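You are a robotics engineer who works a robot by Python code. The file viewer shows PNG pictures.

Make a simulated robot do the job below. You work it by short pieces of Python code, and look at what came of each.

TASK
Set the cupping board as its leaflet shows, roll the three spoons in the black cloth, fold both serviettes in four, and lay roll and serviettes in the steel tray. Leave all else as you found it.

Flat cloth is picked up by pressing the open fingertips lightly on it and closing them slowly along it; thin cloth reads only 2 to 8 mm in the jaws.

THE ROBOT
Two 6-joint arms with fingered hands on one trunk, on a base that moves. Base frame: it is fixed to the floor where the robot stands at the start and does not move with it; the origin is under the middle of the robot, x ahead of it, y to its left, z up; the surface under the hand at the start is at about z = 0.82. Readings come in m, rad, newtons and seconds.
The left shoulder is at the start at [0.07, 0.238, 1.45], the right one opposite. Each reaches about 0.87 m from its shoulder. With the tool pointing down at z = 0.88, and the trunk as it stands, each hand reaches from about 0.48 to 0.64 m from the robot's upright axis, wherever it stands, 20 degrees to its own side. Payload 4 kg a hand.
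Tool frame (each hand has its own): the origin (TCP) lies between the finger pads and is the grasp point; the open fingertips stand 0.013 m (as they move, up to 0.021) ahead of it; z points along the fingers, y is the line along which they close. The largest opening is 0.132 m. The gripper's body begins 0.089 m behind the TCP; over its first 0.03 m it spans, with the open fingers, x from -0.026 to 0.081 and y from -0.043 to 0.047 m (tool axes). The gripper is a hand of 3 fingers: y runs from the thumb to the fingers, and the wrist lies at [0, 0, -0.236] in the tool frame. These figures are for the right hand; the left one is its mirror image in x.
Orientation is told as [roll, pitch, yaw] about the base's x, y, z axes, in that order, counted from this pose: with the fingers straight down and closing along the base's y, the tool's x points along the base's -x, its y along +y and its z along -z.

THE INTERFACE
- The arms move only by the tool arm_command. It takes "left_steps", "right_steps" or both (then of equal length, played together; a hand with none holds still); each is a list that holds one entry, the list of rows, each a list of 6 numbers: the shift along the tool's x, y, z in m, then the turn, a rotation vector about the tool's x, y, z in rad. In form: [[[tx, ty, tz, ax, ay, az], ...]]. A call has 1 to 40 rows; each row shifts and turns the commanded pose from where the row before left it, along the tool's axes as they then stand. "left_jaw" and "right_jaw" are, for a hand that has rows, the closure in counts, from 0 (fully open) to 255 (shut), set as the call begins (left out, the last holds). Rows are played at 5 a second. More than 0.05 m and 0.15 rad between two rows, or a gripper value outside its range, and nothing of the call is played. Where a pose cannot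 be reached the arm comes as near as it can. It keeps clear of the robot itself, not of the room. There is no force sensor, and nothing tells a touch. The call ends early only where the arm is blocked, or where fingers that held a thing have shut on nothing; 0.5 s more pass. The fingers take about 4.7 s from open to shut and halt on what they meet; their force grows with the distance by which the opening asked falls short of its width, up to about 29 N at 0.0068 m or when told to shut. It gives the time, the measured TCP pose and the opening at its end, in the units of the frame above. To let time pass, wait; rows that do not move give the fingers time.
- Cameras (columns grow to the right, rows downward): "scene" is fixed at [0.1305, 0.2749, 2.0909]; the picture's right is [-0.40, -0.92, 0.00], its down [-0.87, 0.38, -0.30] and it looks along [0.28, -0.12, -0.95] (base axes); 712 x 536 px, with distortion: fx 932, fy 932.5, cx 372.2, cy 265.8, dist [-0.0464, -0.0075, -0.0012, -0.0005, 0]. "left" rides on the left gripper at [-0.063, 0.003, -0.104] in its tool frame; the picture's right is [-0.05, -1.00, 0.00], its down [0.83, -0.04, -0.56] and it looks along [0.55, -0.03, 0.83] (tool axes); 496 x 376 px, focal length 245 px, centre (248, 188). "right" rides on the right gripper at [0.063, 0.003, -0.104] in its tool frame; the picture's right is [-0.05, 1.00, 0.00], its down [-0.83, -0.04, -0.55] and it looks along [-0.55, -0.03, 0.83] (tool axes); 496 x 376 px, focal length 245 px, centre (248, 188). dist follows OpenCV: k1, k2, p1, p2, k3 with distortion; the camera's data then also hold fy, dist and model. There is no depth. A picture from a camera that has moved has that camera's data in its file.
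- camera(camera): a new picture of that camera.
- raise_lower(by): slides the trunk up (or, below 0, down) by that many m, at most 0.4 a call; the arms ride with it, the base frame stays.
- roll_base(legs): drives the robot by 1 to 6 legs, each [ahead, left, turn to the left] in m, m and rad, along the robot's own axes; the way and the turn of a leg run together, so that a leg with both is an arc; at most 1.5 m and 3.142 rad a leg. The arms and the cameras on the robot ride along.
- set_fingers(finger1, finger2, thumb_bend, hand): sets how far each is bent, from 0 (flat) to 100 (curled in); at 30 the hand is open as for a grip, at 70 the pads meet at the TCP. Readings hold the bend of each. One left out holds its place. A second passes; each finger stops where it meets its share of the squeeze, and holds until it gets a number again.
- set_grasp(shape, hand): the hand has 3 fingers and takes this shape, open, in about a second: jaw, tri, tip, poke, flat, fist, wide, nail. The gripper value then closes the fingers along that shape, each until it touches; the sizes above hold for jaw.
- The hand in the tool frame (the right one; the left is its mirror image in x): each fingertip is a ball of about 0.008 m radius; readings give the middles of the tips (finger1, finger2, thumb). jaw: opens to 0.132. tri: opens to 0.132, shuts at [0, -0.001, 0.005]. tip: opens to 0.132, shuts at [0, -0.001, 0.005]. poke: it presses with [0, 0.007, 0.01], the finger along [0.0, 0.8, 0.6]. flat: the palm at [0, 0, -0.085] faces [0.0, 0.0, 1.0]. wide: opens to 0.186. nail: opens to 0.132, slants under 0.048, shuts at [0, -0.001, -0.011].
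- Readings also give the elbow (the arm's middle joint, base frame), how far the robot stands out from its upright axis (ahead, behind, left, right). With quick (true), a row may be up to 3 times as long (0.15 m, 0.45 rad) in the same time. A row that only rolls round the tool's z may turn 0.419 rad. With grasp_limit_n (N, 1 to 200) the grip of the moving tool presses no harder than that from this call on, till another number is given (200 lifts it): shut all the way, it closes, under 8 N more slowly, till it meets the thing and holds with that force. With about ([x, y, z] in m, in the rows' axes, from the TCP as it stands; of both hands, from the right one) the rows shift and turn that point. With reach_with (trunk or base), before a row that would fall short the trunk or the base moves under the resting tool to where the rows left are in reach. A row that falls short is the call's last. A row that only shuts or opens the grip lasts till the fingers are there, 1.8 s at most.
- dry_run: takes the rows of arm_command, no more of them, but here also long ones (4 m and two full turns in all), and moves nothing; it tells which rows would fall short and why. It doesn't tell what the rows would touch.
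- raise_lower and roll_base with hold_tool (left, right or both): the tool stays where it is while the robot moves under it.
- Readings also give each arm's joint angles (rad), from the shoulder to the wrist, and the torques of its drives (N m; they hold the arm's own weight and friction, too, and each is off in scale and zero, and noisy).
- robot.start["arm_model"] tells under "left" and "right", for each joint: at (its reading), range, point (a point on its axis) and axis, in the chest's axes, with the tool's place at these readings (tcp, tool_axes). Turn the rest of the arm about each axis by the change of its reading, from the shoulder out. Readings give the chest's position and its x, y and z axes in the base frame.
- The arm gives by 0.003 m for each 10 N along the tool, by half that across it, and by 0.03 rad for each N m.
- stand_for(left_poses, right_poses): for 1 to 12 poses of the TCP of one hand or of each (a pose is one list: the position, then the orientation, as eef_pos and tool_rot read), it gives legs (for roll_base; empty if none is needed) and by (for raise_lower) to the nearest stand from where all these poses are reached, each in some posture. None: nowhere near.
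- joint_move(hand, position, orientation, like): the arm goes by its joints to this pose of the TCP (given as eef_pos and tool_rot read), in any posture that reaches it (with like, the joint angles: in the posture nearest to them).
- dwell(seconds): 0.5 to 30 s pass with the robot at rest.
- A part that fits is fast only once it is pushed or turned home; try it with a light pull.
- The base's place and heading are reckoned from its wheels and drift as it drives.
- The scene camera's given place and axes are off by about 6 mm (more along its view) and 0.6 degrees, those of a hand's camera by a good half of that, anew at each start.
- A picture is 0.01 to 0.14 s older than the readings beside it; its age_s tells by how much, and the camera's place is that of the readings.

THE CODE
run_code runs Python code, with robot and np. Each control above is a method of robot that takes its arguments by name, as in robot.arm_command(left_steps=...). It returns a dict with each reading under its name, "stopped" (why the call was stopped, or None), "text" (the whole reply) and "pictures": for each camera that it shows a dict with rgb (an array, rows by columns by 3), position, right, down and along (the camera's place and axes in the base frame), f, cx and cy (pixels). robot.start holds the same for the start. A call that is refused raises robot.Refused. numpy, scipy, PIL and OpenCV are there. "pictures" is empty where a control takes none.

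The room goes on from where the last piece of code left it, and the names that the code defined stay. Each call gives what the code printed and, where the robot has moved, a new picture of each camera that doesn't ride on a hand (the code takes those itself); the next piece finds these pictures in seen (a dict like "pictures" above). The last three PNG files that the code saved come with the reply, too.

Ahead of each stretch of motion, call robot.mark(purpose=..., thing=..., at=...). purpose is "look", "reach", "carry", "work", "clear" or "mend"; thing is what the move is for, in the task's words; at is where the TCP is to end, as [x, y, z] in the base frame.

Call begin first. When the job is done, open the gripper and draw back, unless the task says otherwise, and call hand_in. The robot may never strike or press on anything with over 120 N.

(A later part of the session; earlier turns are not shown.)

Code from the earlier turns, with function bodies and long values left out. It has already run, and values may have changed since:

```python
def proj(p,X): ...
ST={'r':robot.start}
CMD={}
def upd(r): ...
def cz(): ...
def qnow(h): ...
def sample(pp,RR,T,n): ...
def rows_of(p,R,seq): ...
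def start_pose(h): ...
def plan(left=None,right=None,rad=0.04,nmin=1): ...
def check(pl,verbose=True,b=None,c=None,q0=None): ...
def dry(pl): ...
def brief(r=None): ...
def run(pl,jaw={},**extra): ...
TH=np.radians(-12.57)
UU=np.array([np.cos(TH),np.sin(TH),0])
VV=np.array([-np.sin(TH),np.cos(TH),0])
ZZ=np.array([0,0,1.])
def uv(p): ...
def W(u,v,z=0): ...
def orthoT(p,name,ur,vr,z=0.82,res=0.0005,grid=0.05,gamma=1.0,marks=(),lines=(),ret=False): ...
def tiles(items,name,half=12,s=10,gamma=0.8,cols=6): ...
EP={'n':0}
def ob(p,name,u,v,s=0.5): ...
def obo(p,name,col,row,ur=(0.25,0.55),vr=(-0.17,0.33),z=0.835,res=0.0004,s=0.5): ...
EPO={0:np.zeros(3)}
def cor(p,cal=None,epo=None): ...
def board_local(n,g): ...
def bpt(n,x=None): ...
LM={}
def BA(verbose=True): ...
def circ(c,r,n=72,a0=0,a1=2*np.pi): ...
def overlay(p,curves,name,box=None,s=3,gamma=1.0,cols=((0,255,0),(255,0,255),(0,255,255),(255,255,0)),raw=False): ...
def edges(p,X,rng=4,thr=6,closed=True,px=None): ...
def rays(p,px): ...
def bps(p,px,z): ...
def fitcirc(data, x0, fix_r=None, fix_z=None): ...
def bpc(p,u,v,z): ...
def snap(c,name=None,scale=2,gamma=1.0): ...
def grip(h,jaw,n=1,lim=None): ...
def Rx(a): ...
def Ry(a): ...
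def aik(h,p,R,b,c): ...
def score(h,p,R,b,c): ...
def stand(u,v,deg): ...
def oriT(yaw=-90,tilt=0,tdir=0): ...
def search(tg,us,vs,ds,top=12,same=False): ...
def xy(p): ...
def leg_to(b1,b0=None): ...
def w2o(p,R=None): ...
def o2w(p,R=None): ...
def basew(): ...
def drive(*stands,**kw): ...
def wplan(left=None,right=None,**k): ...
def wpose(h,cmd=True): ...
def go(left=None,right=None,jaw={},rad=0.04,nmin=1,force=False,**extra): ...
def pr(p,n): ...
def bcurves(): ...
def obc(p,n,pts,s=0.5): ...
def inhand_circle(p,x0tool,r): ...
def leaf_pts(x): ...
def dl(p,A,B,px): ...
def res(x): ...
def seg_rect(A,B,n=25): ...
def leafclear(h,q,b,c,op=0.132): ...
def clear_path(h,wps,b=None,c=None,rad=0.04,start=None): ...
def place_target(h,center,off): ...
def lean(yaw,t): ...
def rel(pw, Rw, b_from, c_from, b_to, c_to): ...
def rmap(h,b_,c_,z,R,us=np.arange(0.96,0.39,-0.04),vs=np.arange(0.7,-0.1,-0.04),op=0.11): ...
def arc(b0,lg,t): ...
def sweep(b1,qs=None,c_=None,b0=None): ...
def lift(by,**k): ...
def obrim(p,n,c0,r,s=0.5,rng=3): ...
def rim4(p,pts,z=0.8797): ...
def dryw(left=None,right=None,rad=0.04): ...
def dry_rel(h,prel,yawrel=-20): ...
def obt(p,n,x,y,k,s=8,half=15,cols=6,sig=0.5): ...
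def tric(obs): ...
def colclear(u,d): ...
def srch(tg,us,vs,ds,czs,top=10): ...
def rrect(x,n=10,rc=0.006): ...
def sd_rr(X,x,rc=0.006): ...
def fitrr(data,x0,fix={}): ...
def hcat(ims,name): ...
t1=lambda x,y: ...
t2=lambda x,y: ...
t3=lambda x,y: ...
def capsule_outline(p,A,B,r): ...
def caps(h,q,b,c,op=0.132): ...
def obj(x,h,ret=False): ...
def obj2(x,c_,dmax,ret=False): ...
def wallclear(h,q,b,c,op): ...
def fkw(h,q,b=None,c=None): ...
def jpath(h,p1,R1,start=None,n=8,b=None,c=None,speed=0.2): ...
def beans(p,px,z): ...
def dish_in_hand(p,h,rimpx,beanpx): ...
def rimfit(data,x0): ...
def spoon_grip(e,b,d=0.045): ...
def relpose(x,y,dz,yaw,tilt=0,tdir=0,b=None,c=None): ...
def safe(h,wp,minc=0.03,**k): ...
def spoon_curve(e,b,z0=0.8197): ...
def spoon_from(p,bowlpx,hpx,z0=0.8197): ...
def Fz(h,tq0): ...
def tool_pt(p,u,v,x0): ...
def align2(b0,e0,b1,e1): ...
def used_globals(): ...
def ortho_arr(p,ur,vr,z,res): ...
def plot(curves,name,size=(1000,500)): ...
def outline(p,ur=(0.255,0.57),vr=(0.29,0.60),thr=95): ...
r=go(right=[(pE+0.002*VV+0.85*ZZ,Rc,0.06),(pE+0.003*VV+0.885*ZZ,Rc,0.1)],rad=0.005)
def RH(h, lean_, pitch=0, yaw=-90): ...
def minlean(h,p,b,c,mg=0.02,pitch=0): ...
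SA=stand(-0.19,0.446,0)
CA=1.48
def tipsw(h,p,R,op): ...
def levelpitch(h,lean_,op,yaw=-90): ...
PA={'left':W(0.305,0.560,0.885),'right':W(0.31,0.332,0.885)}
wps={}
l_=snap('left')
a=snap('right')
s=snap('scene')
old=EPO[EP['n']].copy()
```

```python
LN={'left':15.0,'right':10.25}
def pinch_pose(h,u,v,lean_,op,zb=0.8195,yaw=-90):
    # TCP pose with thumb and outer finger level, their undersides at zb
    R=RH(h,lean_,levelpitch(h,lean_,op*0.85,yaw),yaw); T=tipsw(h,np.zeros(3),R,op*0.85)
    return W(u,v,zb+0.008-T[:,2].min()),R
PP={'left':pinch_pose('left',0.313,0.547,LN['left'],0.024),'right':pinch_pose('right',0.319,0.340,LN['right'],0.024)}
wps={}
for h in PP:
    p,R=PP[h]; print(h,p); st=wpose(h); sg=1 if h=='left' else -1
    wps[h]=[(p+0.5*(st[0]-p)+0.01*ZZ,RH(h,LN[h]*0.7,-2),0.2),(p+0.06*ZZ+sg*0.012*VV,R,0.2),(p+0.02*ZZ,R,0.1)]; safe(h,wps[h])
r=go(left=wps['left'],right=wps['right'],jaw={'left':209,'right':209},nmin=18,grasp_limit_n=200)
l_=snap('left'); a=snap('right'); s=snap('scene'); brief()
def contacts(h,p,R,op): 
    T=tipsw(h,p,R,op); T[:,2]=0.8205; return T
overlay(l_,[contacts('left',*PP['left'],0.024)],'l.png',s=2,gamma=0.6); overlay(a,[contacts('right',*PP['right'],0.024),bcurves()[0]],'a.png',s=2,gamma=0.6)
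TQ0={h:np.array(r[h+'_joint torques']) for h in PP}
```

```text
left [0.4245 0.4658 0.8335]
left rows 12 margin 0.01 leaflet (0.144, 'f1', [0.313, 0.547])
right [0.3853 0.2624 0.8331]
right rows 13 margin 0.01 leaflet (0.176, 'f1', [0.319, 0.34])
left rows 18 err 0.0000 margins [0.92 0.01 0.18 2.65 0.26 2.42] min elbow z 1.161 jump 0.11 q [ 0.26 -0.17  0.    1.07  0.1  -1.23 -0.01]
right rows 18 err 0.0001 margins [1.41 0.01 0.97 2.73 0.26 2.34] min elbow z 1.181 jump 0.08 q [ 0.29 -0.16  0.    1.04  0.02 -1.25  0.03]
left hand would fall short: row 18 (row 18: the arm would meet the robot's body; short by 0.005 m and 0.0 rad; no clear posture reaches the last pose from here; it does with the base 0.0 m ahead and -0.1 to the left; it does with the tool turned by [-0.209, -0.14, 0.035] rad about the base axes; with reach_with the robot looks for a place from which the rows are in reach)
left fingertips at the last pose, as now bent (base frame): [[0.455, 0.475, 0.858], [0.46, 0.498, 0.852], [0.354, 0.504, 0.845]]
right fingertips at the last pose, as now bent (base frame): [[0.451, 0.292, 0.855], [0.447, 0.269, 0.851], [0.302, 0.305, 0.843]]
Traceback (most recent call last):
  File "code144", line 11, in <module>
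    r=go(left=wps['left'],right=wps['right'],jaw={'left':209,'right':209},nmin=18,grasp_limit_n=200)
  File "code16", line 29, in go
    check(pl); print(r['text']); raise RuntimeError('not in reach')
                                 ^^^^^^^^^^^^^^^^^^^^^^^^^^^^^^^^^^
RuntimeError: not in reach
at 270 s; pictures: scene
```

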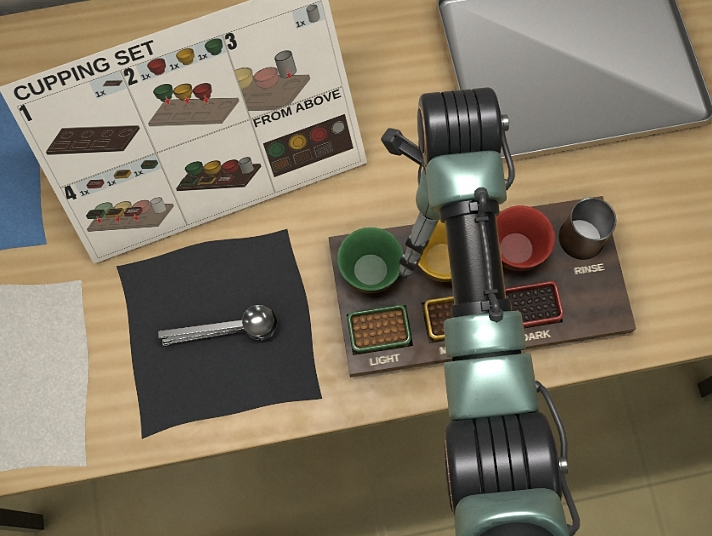

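```python
def drypose(poses):
    kw={}
    for h,ps in poses.items():
        seq=[w2o(p,R) for p,R in ps]; kw[h+'_steps']=[rows_of(*start_pose(h),seq)]
    t=robot.dry_run(**kw)['text']; return ('short' not in t),t
for h,v in (('left',0.547),('right',0.340)):
    for (u,z,pi) in ((0.316,0.834,-5),(0.29,0.836,-5),(0.335,0.872,0),(0.372,0.869,0)):
        for l in np.arange(6,26,0.5):
            ok,t=drypose({h:[(W(u,v,z),RH(h,l,pi))]})
            if ok: break
        print(h,u,'lean',l,aik(h,W(u,v,z),RH(h,l,pi),basew(),cz()).round(3))
```

```text
left 0.316 lean 14.0 [ 0.313 -0.164  0.     0.931  0.092 -1.156 -0.005]
left 0.29 lean 15.0 [ 0.206 -0.169  0.     1.081  0.101 -1.202 -0.021]
left 0.335 lean 12.5 [ 0.418 -0.175  0.     0.91   0.06  -1.322  0.051]
left 0.372 lean 8.5 [ 0.64  -0.182  0.     0.543  0.002 -1.177  0.103]
right 0.316 lean 9.0 [ 0.298 -0.167  0.     0.966 -0.007 -1.176  0.042]
right 0.29 lean 10.0 [ 0.193 -0.172  0.     1.113  0.004 -1.219  0.021]
right 0.335 lean 6.0 [ 0.409 -0.188  0.     0.934 -0.069 -1.344  0.094]
right 0.372 lean 6.0 [ 0.611 -0.166  0.     0.601 -0.034 -1.211  0.112]
at 270 s; pictures: scene
```

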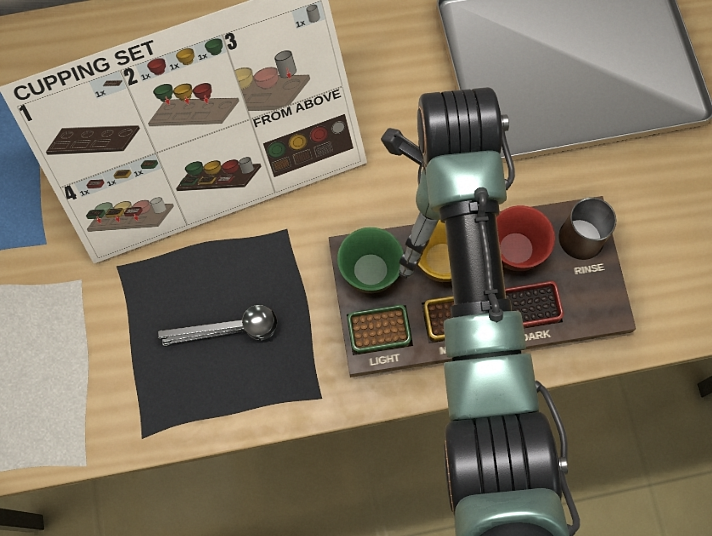

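```python
for ll,lr,yl,yr in ((15,10.25,-90,-90),(16,11,-90,-90),(17,12,-90,-90),(18,14,-90,-90),(20,16,-90,-90),(15,10.25,90,-90),(15,10.25,-80,-100),(15,10.25,-105,-105),(15,10.25,-75,-105),(15,10.25,-105,-75)):
    res=[]
    for dz in (0.02,0.0):
        ps={'left':[(W(0.313,0.547,0.8335+dz),RH('left',ll,-5,yl))],'right':[(W(0.319,0.340,0.8335+dz),RH('right',lr,-5,yr))]}
        if yl>0: ps['left'].insert(0,(W(0.313,0.65,0.95),RH('left',ll,-5,0)))
        if yl>0: ps['right'].insert(0,(W(0.319,0.25,0.95),RH('right',lr,-5,yr)))
        ok,t=drypose(ps); res.append('ok' if ok else t.split('\n')[0][:140])
    print(ll,lr,yl,yr,res)
ok,t=drypose({'left':[(PP['left'][0]+0.02*ZZ,PP['left'][1])]}); print(t[:300])
```

```text
15 10.25 -90 -90 ['ok', 'ok']
16 11 -90 -90 ['ok', 'ok']
17 12 -90 -90 ['ok', 'ok']
18 14 -90 -90 ['ok', 'ok']
20 16 -90 -90 ['ok', 'ok']
15 10.25 90 -90 ['left hand would fall short: row 2 (row 2: joint 6 at its end (1 is at the shoulder); short by 0.009 m and 0.122 rad; no clear posture reache', 'left hand would fall short: row 2 (row 2: joint 6 at its end (1 is at the shoulder); short by 0.01 m and 0.105 rad; no clear posture reaches']
15 10.25 -80 -100 ['ok', 'ok']
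15 10.25 -105 -105 ['ok', 'ok']
15 10.25 -75 -105 ["left hand would fall short: row 1 (row 1: the arm would meet the robot's body; short by 0.003 m and 0.0 rad; no clear posture reaches the la", 'ok']
15 10.25 -105 -75 ['ok', 'ok']
left hand would fall short: row 1 (row 1: the arm would meet the robot's body; short by 0.005 m and 0.017 rad; no clear posture reaches the last pose from here; it does with the base 0.0 m ahead and -0.1 to the left; it does with the tool turned by [-0.209, -0.14, 0.035] rad about the base axes; wit
at 270 s; pictures: scene
```

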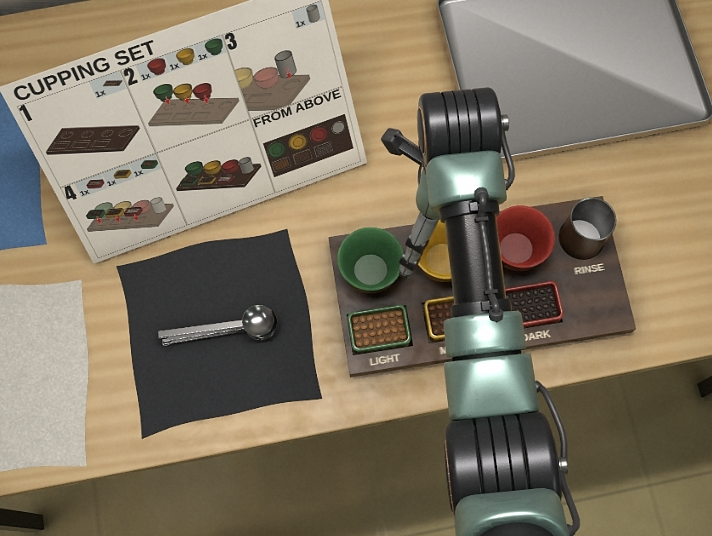

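```python
LN={'left':16.5,'right':11.5}
PP={'left':pinch_pose('left',0.313,0.547,LN['left'],0.024),'right':pinch_pose('right',0.319,0.340,LN['right'],0.024)}
wps={}
for h in PP:
    p,R=PP[h]; print(h,p,aik(h,p,R,basew(),cz()).round(3)); st=wpose(h); sg=1 if h=='left' else -1
    wps[h]=[(p+0.5*(st[0]-p)+0.01*ZZ,RH(h,LN[h]*0.7,-2),0.2),(p+0.06*ZZ+sg*0.016*VV,R,0.2),(p+0.02*ZZ+sg*0.002*VV,R,0.1)]; safe(h,wps[h])
r=go(left=wps['left'],right=wps['right'],jaw={'left':209,'right':209},nmin=18,grasp_limit_n=200)
l_=snap('left'); a=snap('right'); s=snap('scene'); brief()
def contacts(h,p,R,op): 
    T=tipsw(h,p,R,op); T[:,2]=0.8205; return T
overlay(l_,[contacts('left',*PP['left'],0.024)],'l.png',s=2,gamma=0.6); overlay(a,[contacts('right',*PP['right'],0.024),bcurves()[0]],'a.png',s=2,gamma=0.6)
TQ0={h:np.array(r[h+'_joint torques']) for h in PP}
```

```text
left [0.4245 0.4658 0.8336] [ 0.281 -0.148  0.     0.969  0.157 -1.141 -0.045]
left rows 12 margin 0.02 leaflet (0.144, 'f1', [0.313, 0.549])
right [0.3853 0.2624 0.8332] [ 0.313 -0.146  0.     0.941  0.064 -1.168  0.012]
right rows 13 margin 0.03 leaflet (0.177, 'f1', [0.319, 0.338])
  left at [0.4049 0.4994 0.8538] err mm [-0.2  0.4  0.2] deg 0.23 open 0.024 bend [63.0, 63.0, 62.0] cz 1.4795
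  right at [0.3755 0.2892 0.853 ] err mm [-0.2 -0.8 -0.2] deg 0.29 open 0.024 bend [63.0, 63.0, 62.0] cz 1.4795
pic left 106
pic right 107
pic scene 108
t 274.1 stopped None base [-0.1054, 0.487, -0.164] cz 1.4795 out [0.56, 0.26, 0.3, 0.3]
  left [0.4049, 0.4994, 0.8538] [0.113, -0.284, -1.773] open 0.024 bend [63.0, 63.0, 62.0] q [0.239, -0.154, 0.0, 1.105, 0.141, -1.23, -0.03]
  right [0.3755, 0.2892, 0.853] [0.086, 0.195, -1.723] open 0.024 bend [63.0, 63.0, 62.0] q [0.278, -0.152, 0.0, 1.068, 0.051, -1.255, 0.012]
at 274 s; pictures: scene, l.png, a.png
```

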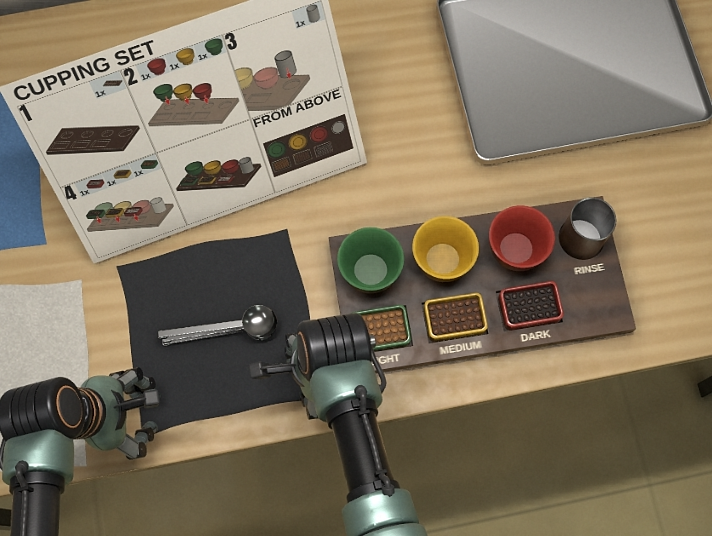

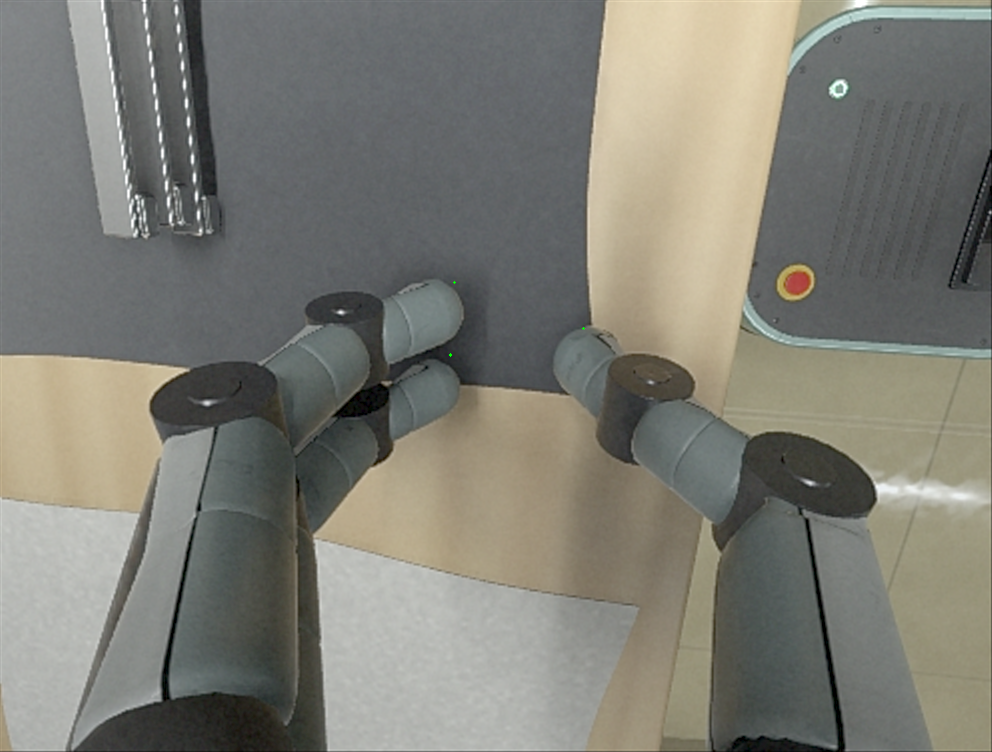

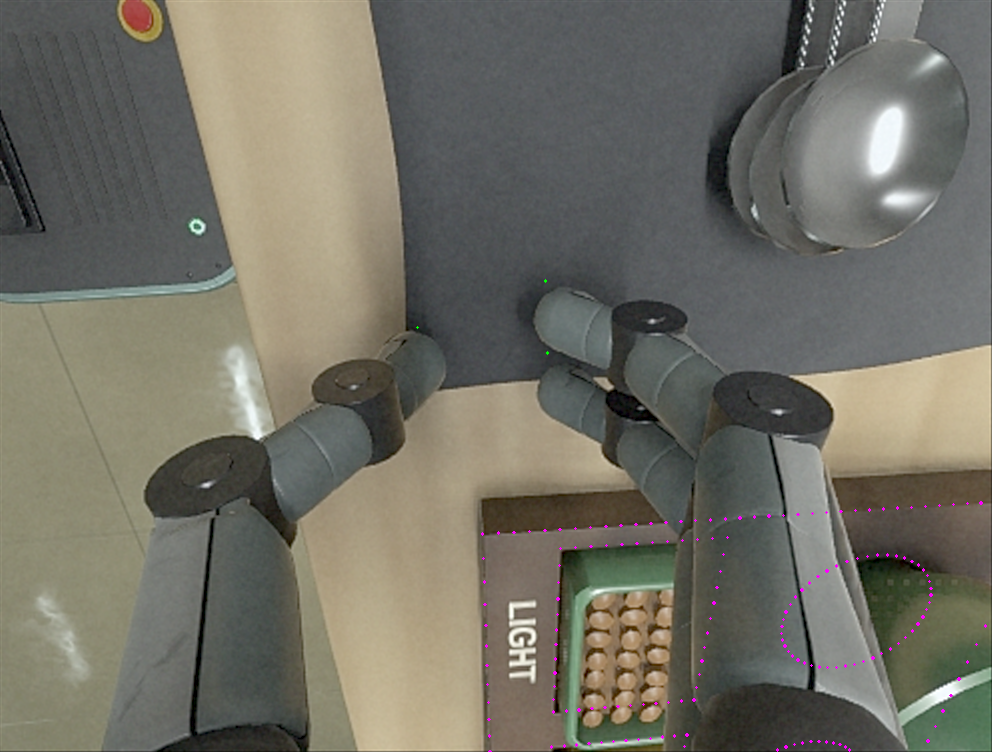

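```python
r=go(left=[(PP['left'][0]+0.004*ZZ,PP['left'][1],0.04),(PP['left'][0]-0.0005*ZZ,PP['left'][1],0.012)],right=[(PP['right'][0]+0.004*ZZ,PP['right'][1],0.04),(PP['right'][0]-0.0005*ZZ,PP['right'][1],0.012)],rad=0.002)
def tipz(h):
    p,R=wpose(h,False); T=p+np.array(ST['r'][h+'_fingertips'])@R.T
    return np.c_[T@UU,T@VV,T[:,2]-0.008].round(4).tolist()
for h in PP: print(h,tipz(h),Fz(h,TQ0[h]))
l_=snap('left'); a=snap('right')
hcat([overlay(k,[],None,box=(130,90,370,260),s=3,gamma=0.6) for k in (l_,a)],'a.png')
```

```text
  left at [0.4038 0.4969 0.8373] err mm [-1.  -0.2  4.2] deg 0.28 open 0.0246 bend [63.0, 63.0, 62.0] cz 1.4797
  right at [0.3755 0.2915 0.8364] err mm [-0.5 -0.5  3.7] deg 0.24 open 0.0244 bend [63.0, 63.0, 62.0] cz 1.4797
left [[0.3305, 0.5329, 0.8303], [0.3327, 0.5571, 0.824], [0.2922, 0.5456, 0.8241]] (array([ 12.2,  -1.7, -21.4]), array([-1.41,  2.18, -2.5 , -0.44,  0.48, -0.06]))
right [[0.3377, 0.3522, 0.8275], [0.3389, 0.3287, 0.8231], [0.2981, 0.3395, 0.8224]] (array([ 16.7,   3.5, -26.3]), array([-0.78,  1.12, -2.31, -0.12,  0.52,  0.03]))
pic left 109
pic right 110
at 275 s; pictures: scene, a.png
```

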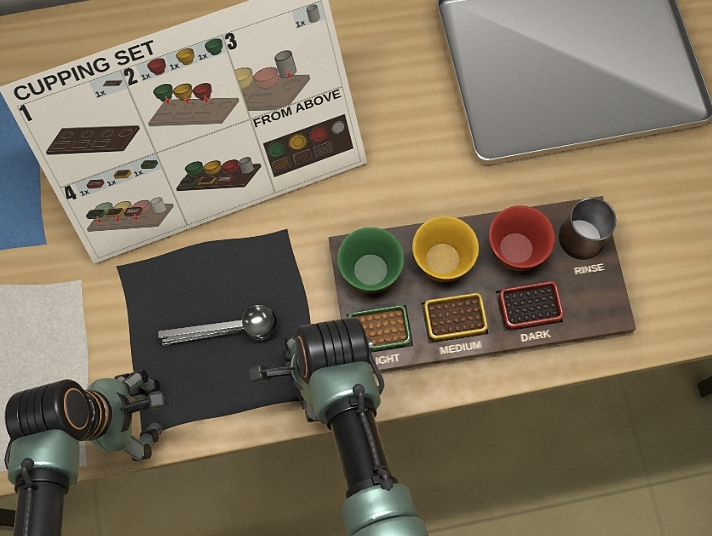

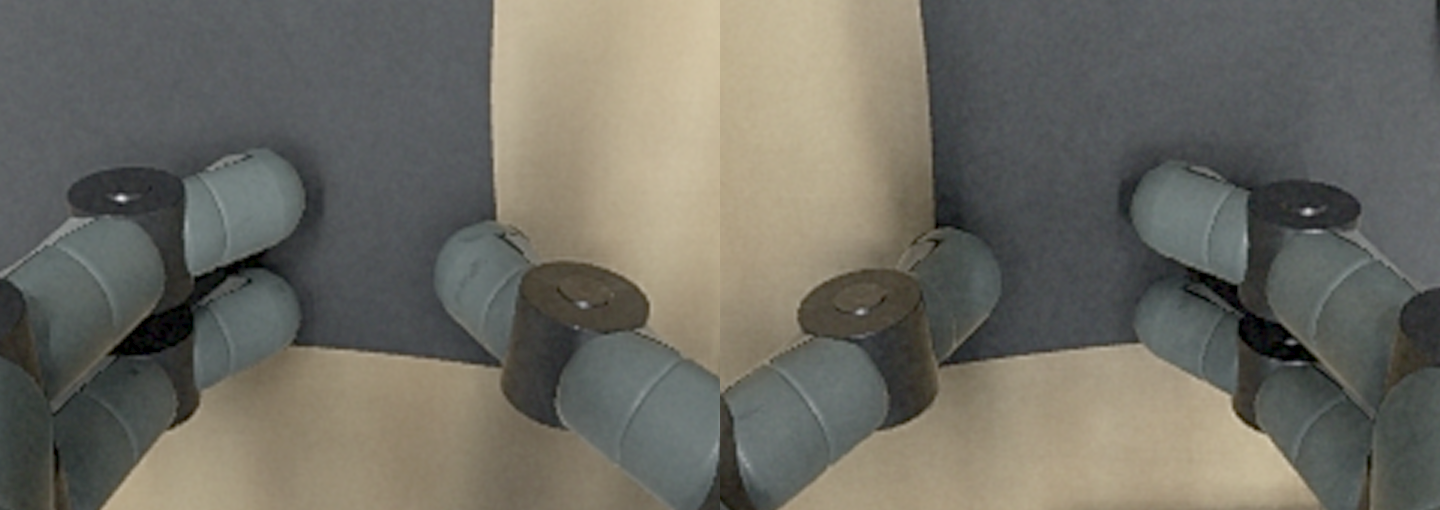

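```python
robot.mark(purpose='work',thing='black cloth',at=W(0.372,0.34,0.872).tolist())
def pinch_rows(hands,du,dz,n=4,extra=3):
    pl={}
    for h in hands:
        p,R=wpose(h); d=du[h] if isinstance(du,dict) else du
        pl[h]=[w2o(p+d*min(1,(k+1)/n)+dz*ZZ,R) for k in range(n+extra)]
    return pl
r=run(pinch_rows(('left','right'),0.010*UU,0.002),{'left':255,'right':255},grasp_limit_n=200)
for h in PP: print(h,tipz(h))
l_=snap('left'); a=snap('right'); s=snap('scene')
hcat([overlay(k,[],None,box=(100,0,400,280),s=2.5,gamma=0.6) for k in (l_,a)],'a.png'); overlay(s,[],'s.png',box=(90,210,350,470),s=4,gamma=0.6)
```

```text
left at [0.4164 0.4942 0.8372] err mm [ 1.7 -1.2  2.1] deg 0.22 open 0.0 bend [73.0, 74.0, 70.0] cz 1.4794
  right at [0.3862 0.2898 0.835 ] err mm [ 0.3 -0.5  0.3] deg 0.18 open 0.0 bend [74.0, 74.0, 70.0] cz 1.4794
left [[0.3246, 0.5333, 0.8279], [0.3257, 0.5567, 0.8223], [0.3254, 0.5455, 0.827]]
right [[0.3271, 0.3514, 0.8252], [0.3288, 0.329, 0.8211], [0.3295, 0.3401, 0.8264]]
pic left 111
pic right 112
pic scene 113
at 278 s; pictures: scene, a.png, s.png
```

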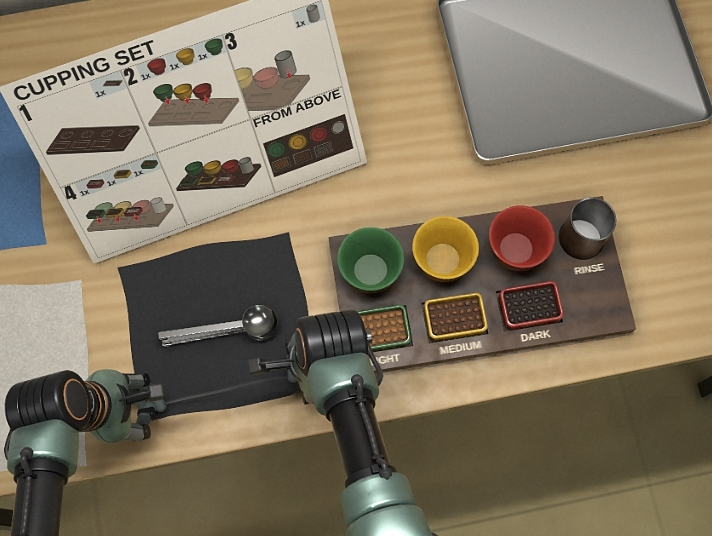

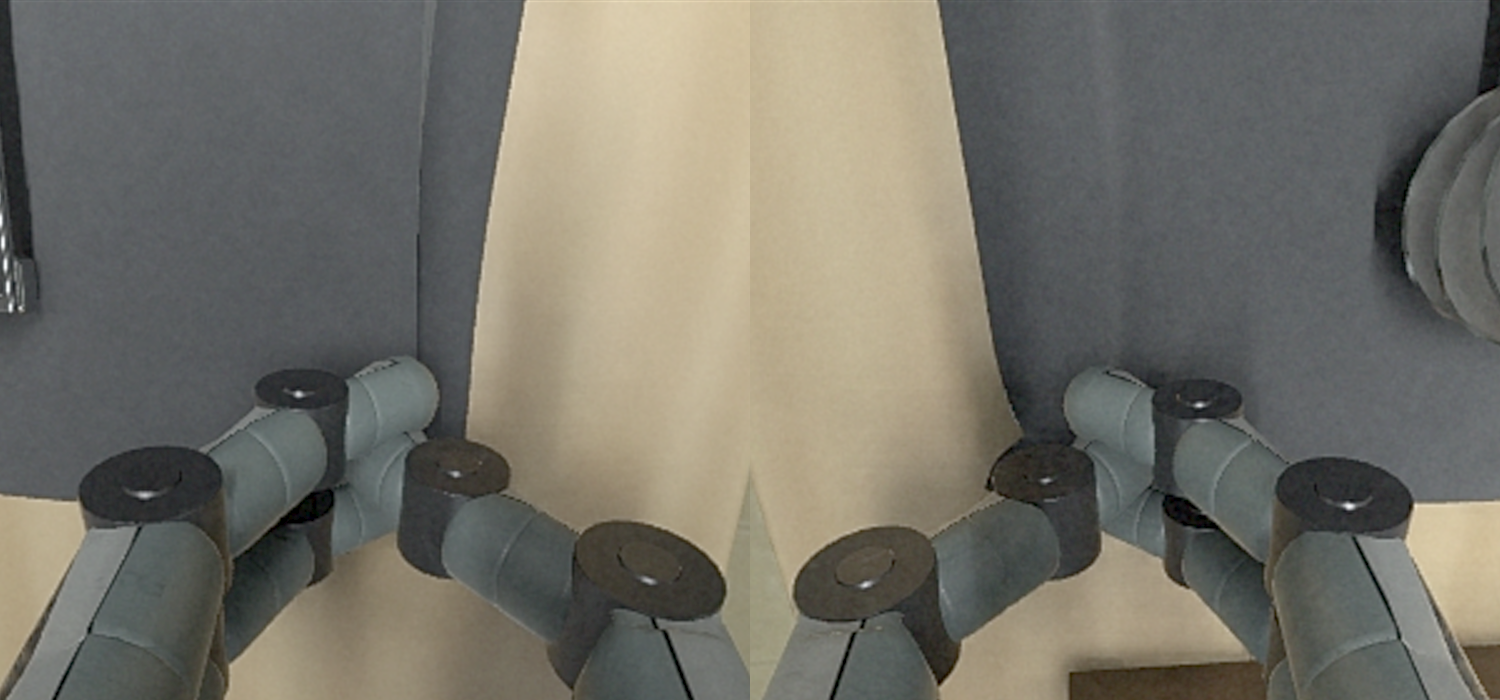

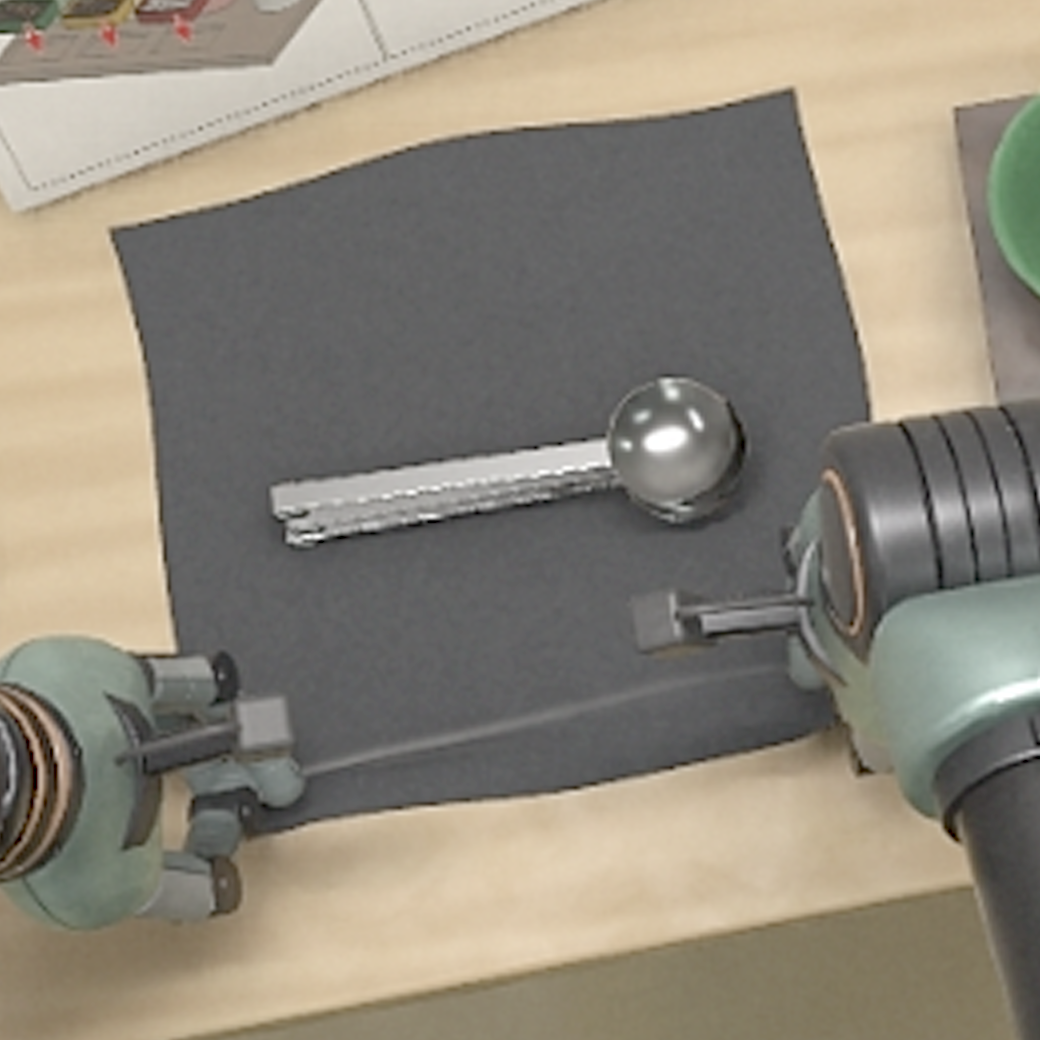

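```python
hcat([overlay(k,[],None,box=(200,120,320,240),s=6,gamma=0.5) for k in (l_,a)],'a.png'); overlay(s,[],'s.png',box=(115,360,215,445),s=10,gamma=0.55)
print(ST['r']['left_fingertips'],ST['r']['right_fingertips']); print(ST['r']['text'][:1500])
```

```text
[[-0.0119, -0.0004, 0.0048], [0.0121, 0.0, 0.0037], [0.0, 0.0002, 0.0023]] [[0.0113, -0.0024, 0.0039], [-0.0115, -0.0011, 0.0036], [0.0004, 0.0001, 0.0007]]
clock: 277.4
left_eef_pos: [0.4164, 0.4942, 0.8372]
left_tool_rot: [0.119, -0.285, -1.775]
left_opening: 0.0
left_shape: jaw
left_bend: [73.0, 74.0, 70.0]
left_fingertips: [[-0.0119, -0.0004, 0.0048], [0.0121, 0.0, 0.0037], [0.0, 0.0002, 0.0023]]
left_joint angles: [0.309, -0.148, 0.0, 0.951, 0.154, -1.141, -0.038]
left_joint torques: [11.2, -2.58, -0.24, 3.63, -0.25, -0.04, 0.1]
left_elbow: [0.118, 0.644, 1.187]
right_eef_pos: [0.3862, 0.2898, 0.835]
right_tool_rot: [0.087, 0.197, -1.721]
right_opening: 0.0
right_shape: jaw
right_bend: [74.0, 74.0, 70.0]
right_fingertips: [[0.0113, -0.0024, 0.0039], [-0.0115, -0.0011, 0.0036], [0.0004, 0.0001, 0.0007]]
right_joint angles: [0.347, -0.145, 0.0, 0.908, 0.063, -1.164, 0.012]
right_joint torques: [10.33, -1.88, 0.07, 4.99, 0.0, -0.13, -0.01]
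right_elbow: [0.065, 0.266, 1.192]
left joints allow a turn about the tool's z of: [2.967, -2.967]
right joints allow a turn about the tool's z of: [2.967, -2.967]
trunk travel left (down, up): [-0.925, 0.015]
robot x, y, heading: [-0.1053, 0.487, -0.164]
stands out: [0.56, 0.26, 0.3, 0.3]
chest position: [-0.1021, 0.488, 1.4794]
chest axes: [[0.9858, -0.1677, -0.0023], [0.1677, 0.9858, 0.0001], [0.0023, -0.0005, 1.0]]
at 278 s; pictures: a.png, s.png
```

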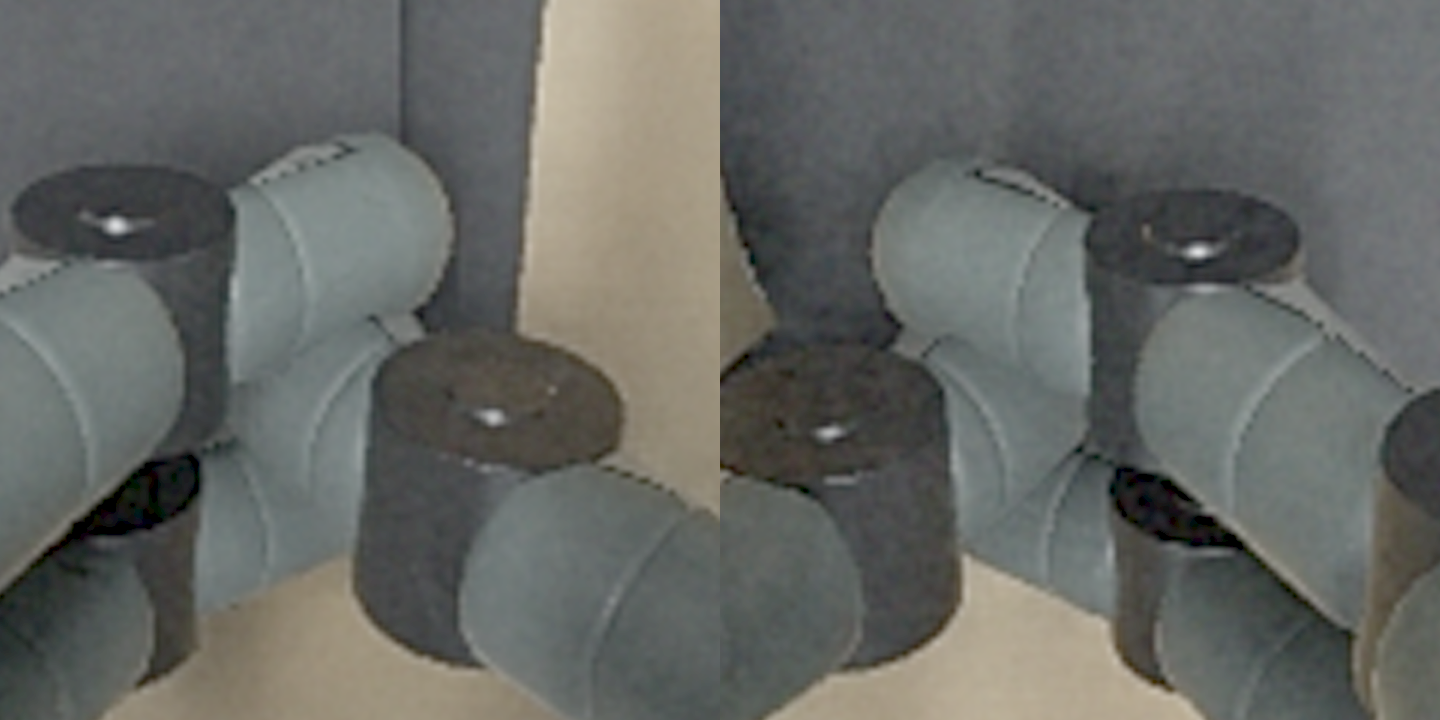

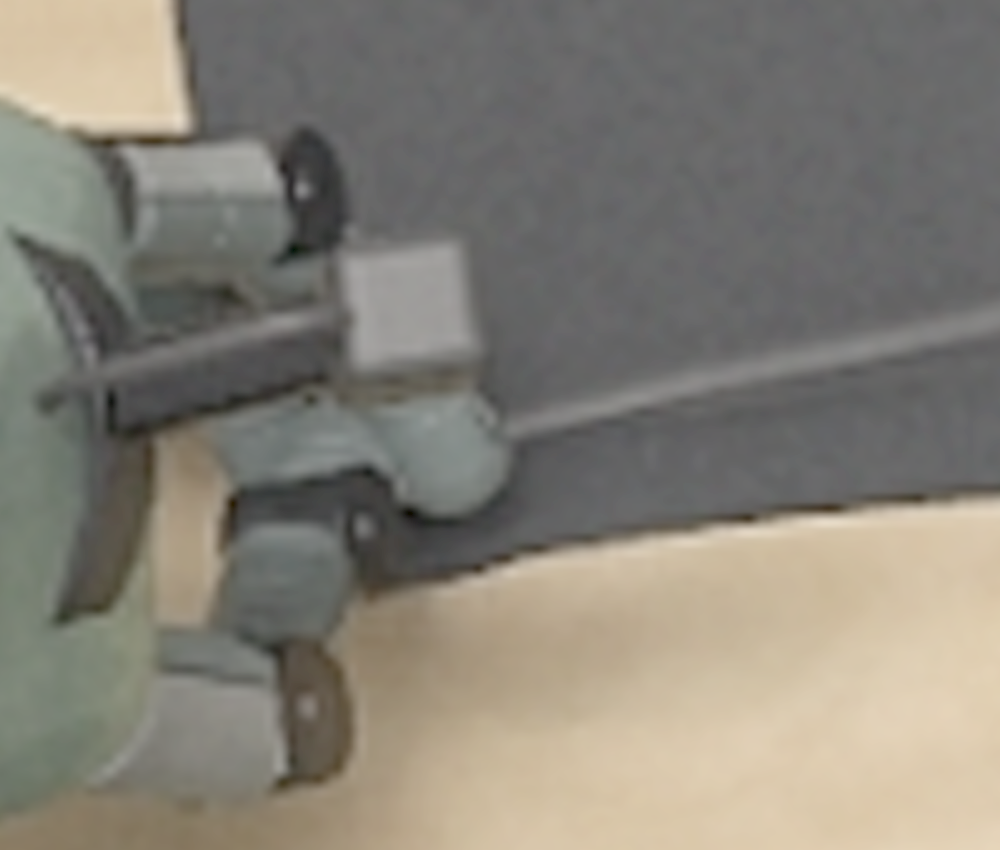

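```python
wps={h:[(wpose(h)[0]+0.016*ZZ+(0.002 if h=='left' else -0.002)*VV,wpose(h)[1],0.03)] for h in PP}
r=go(left=wps['left'],right=wps['right'])
l_=snap('left'); a=snap('right'); s=snap('scene')
hcat([overlay(k,[],None,box=(100,0,400,280),s=2.5,gamma=0.6) for k in (l_,a)],'a.png'); overlay(s,[],'s.png',box=(90,210,350,470),s=4,gamma=0.6)
```

```text
left at [0.4144 0.4969 0.8515] err mm [-0.6 -0.5  0.4] deg 0.23 open 0.0 bend [74.0, 74.0, 70.0] cz 1.4794
  right at [0.3853 0.2876 0.8502] err mm [-0.3 -0.7 -0.5] deg 0.24 open 0.0 bend [73.0, 73.0, 70.0] cz 1.4794
pic left 114
pic right 115
pic scene 116
at 280 s; pictures: scene, a.png, s.png
```

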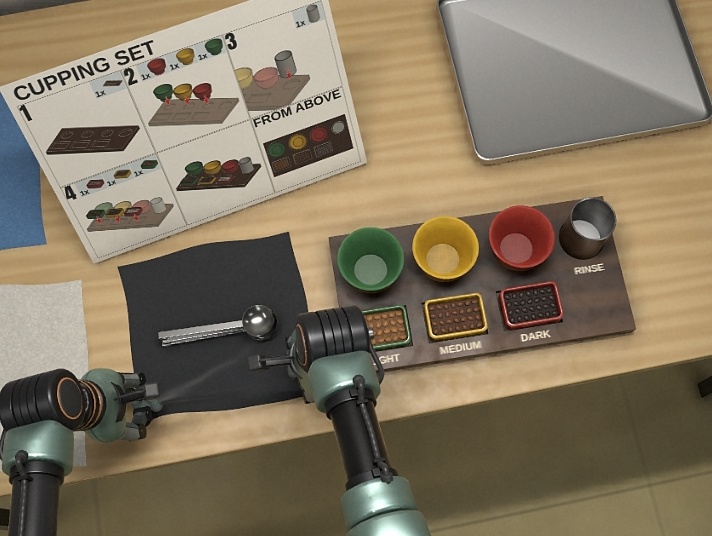

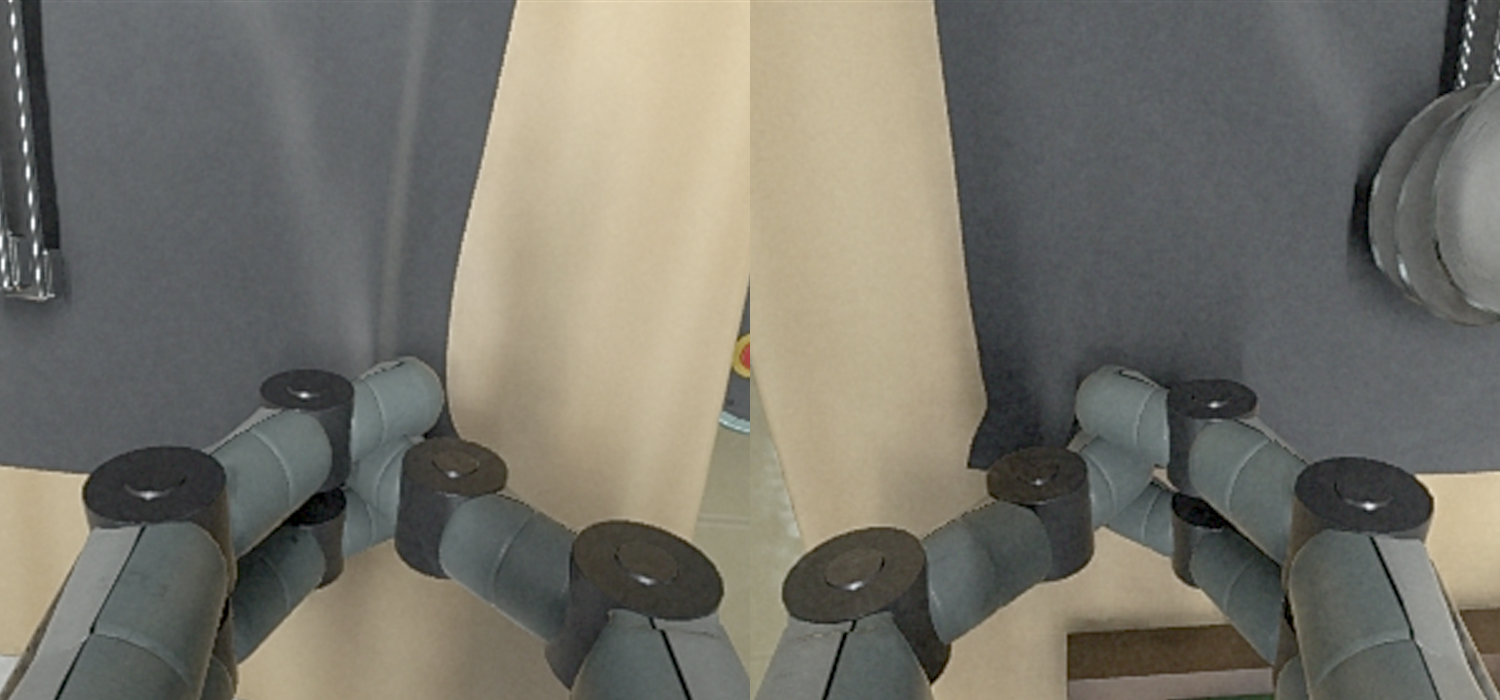

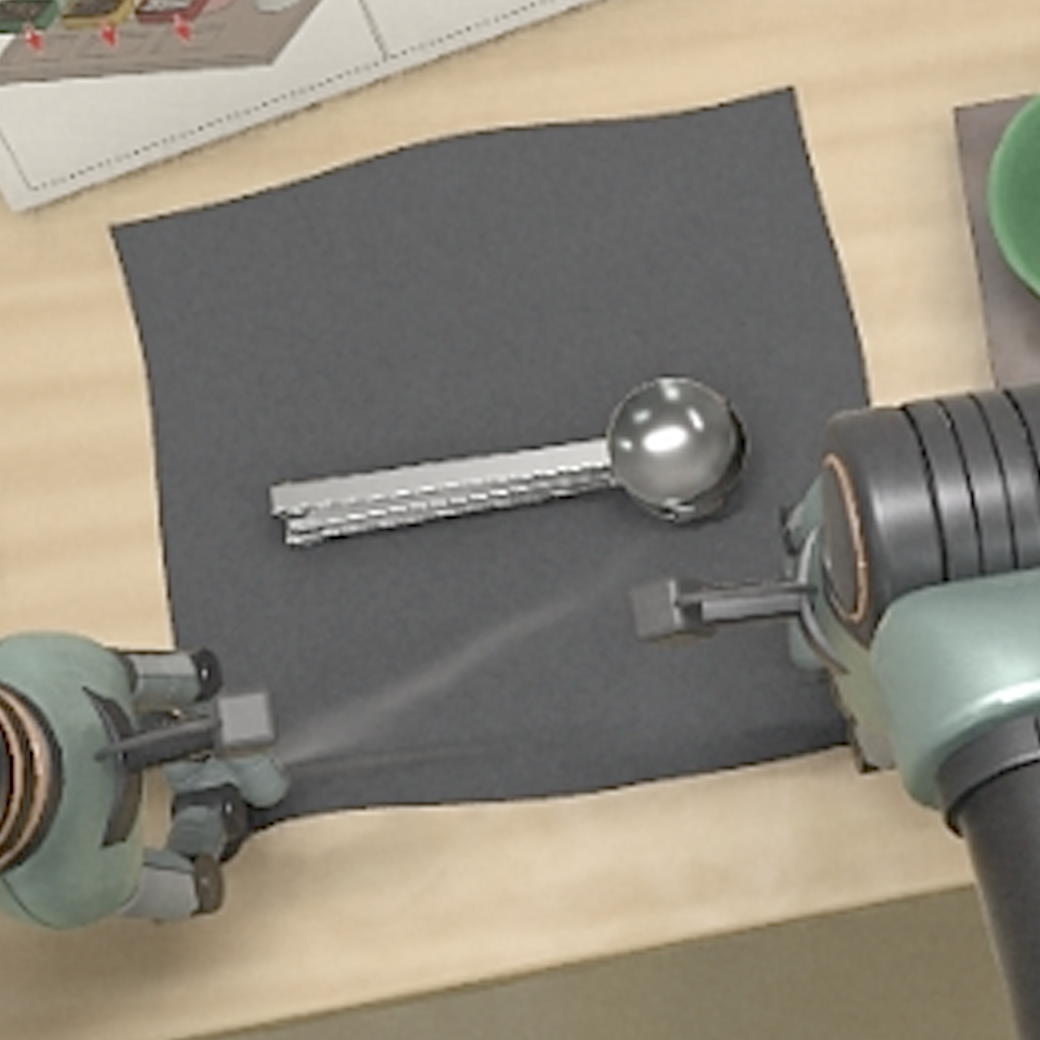

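```python
hcat([overlay(k,[],None,box=(190,110,320,240),s=5.5,gamma=0.5) for k in (l_,a)],'a.png')
orthoT(cor(a),'o.png',(0.27,0.40),(0.30,0.42),z=0.8215,res=0.00015,grid=0.01,gamma=0.55)
overlay(s,[],'s.png',box=(115,360,215,445),s=10,gamma=0.55)
```

```text
at 280 s; pictures: a.png, o.png, s.png
```

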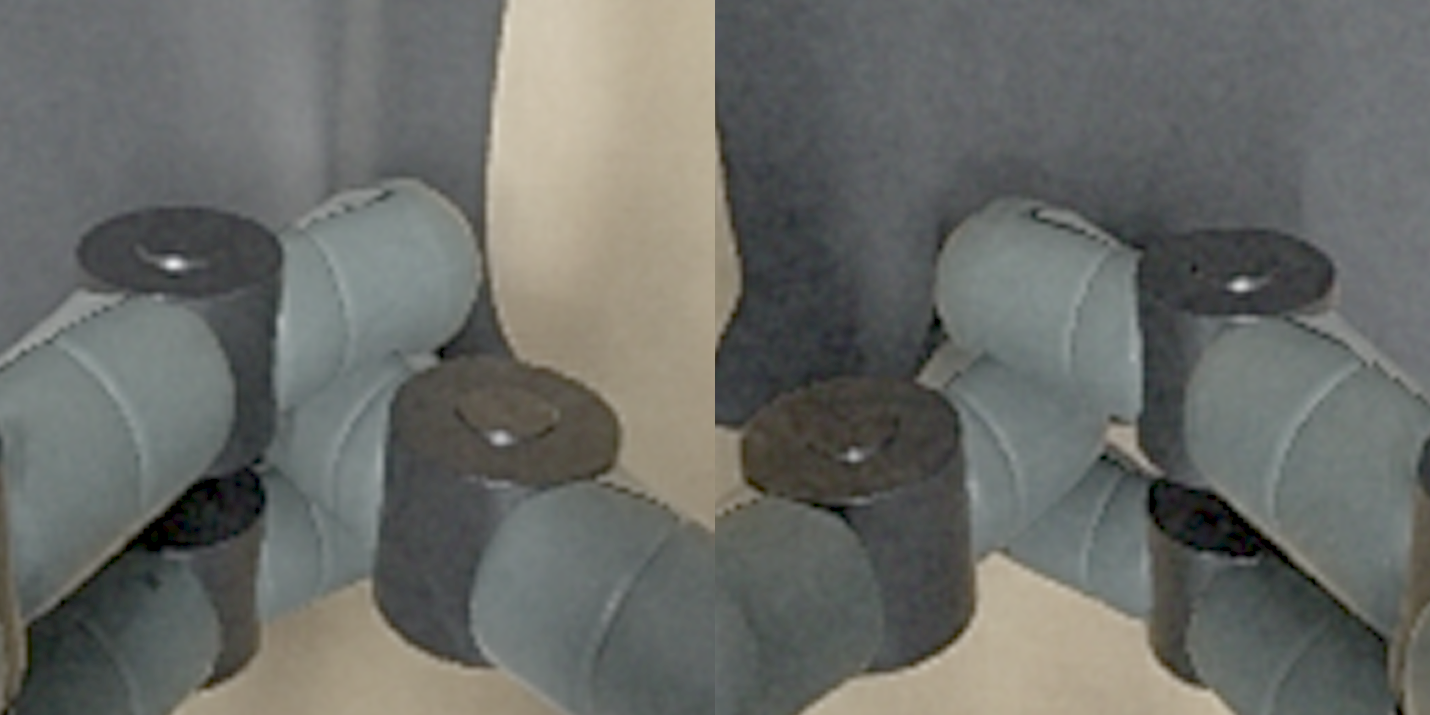

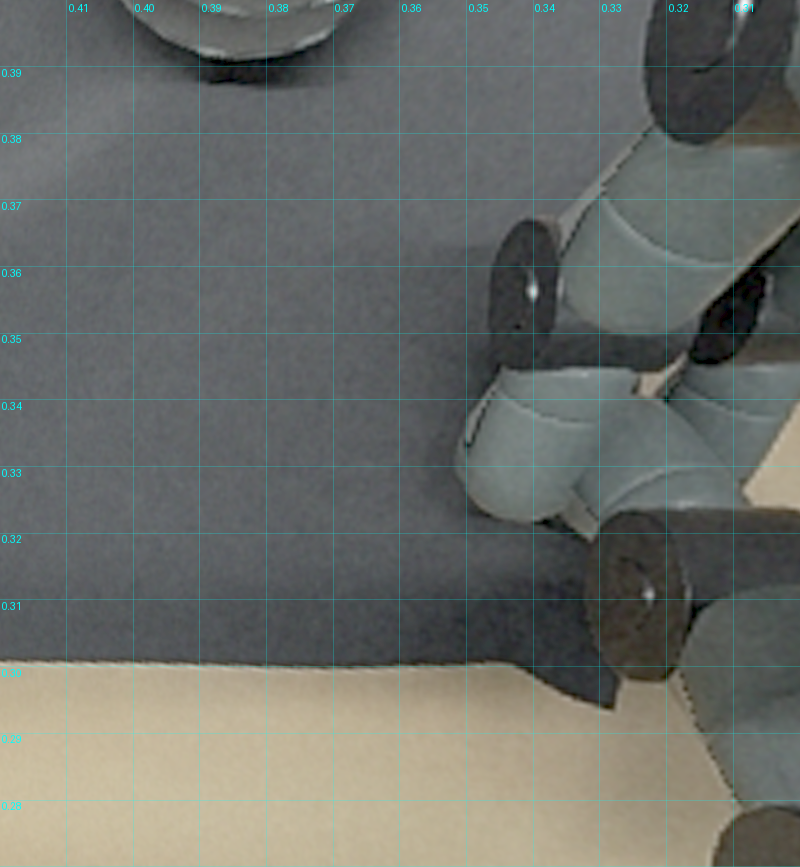

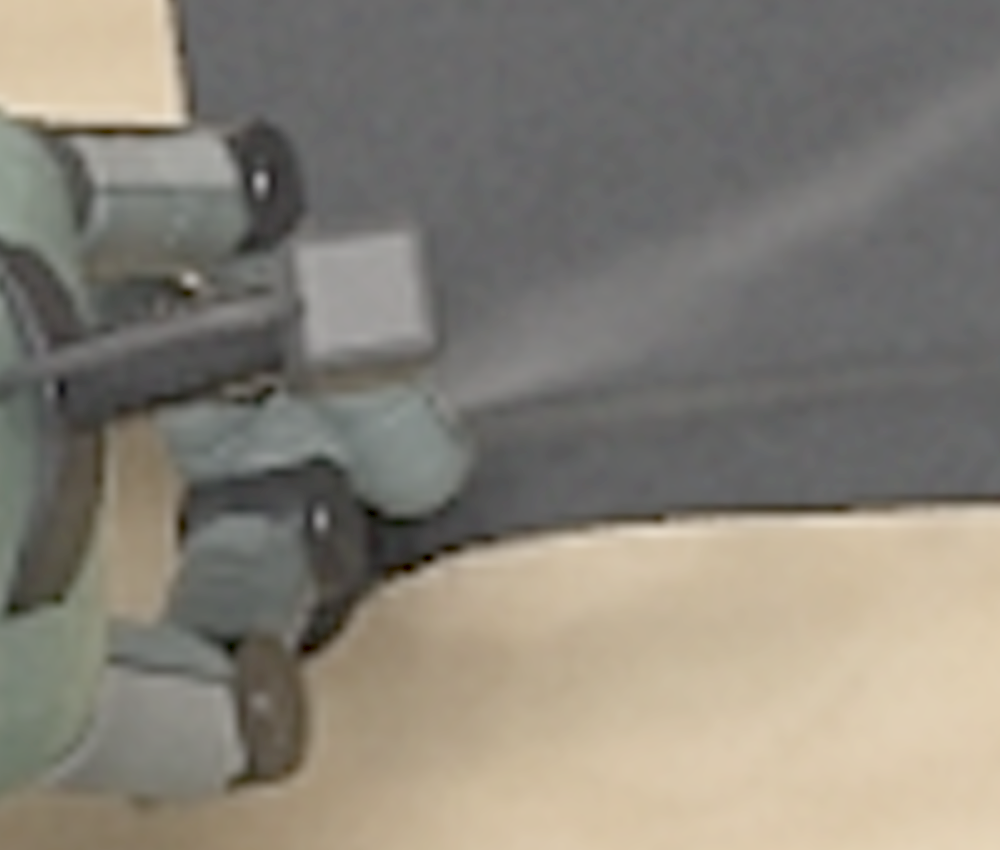

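```python
LN2={'left':18.0,'right':13.0}
wps={h:[(wpose(h)[0]-0.016*UU-0.006*ZZ,RH(h,LN2[h],-5),0.025)] for h in PP}
r=go(left=wps['left'],right=wps['right'])
s0=s; l_=snap('left'); a=snap('right'); s=snap('scene')
hcat([overlay(k,[],None,box=(100,0,400,280),s=2.5,gamma=0.6) for k in (l_,a)],'a.png'); hcat([overlay(k,[],None,box=(90,210,350,470),s=3,gamma=0.6) for k in (s0,s)],'s.png')
```

```text
left at [0.3988 0.4996 0.8451] err mm [-0.4 -0.4 -0. ] deg 0.14 open 0.0 bend [73.0, 74.0, 70.0] cz 1.4795
  right at [0.3693 0.2908 0.8447] err mm [-0.5 -0.2 -0. ] deg 0.16 open 0.0 bend [72.0, 72.0, 73.0] cz 1.4795
pic left 117
pic right 118
pic scene 119
at 282 s; pictures: scene, a.png, s.png
```

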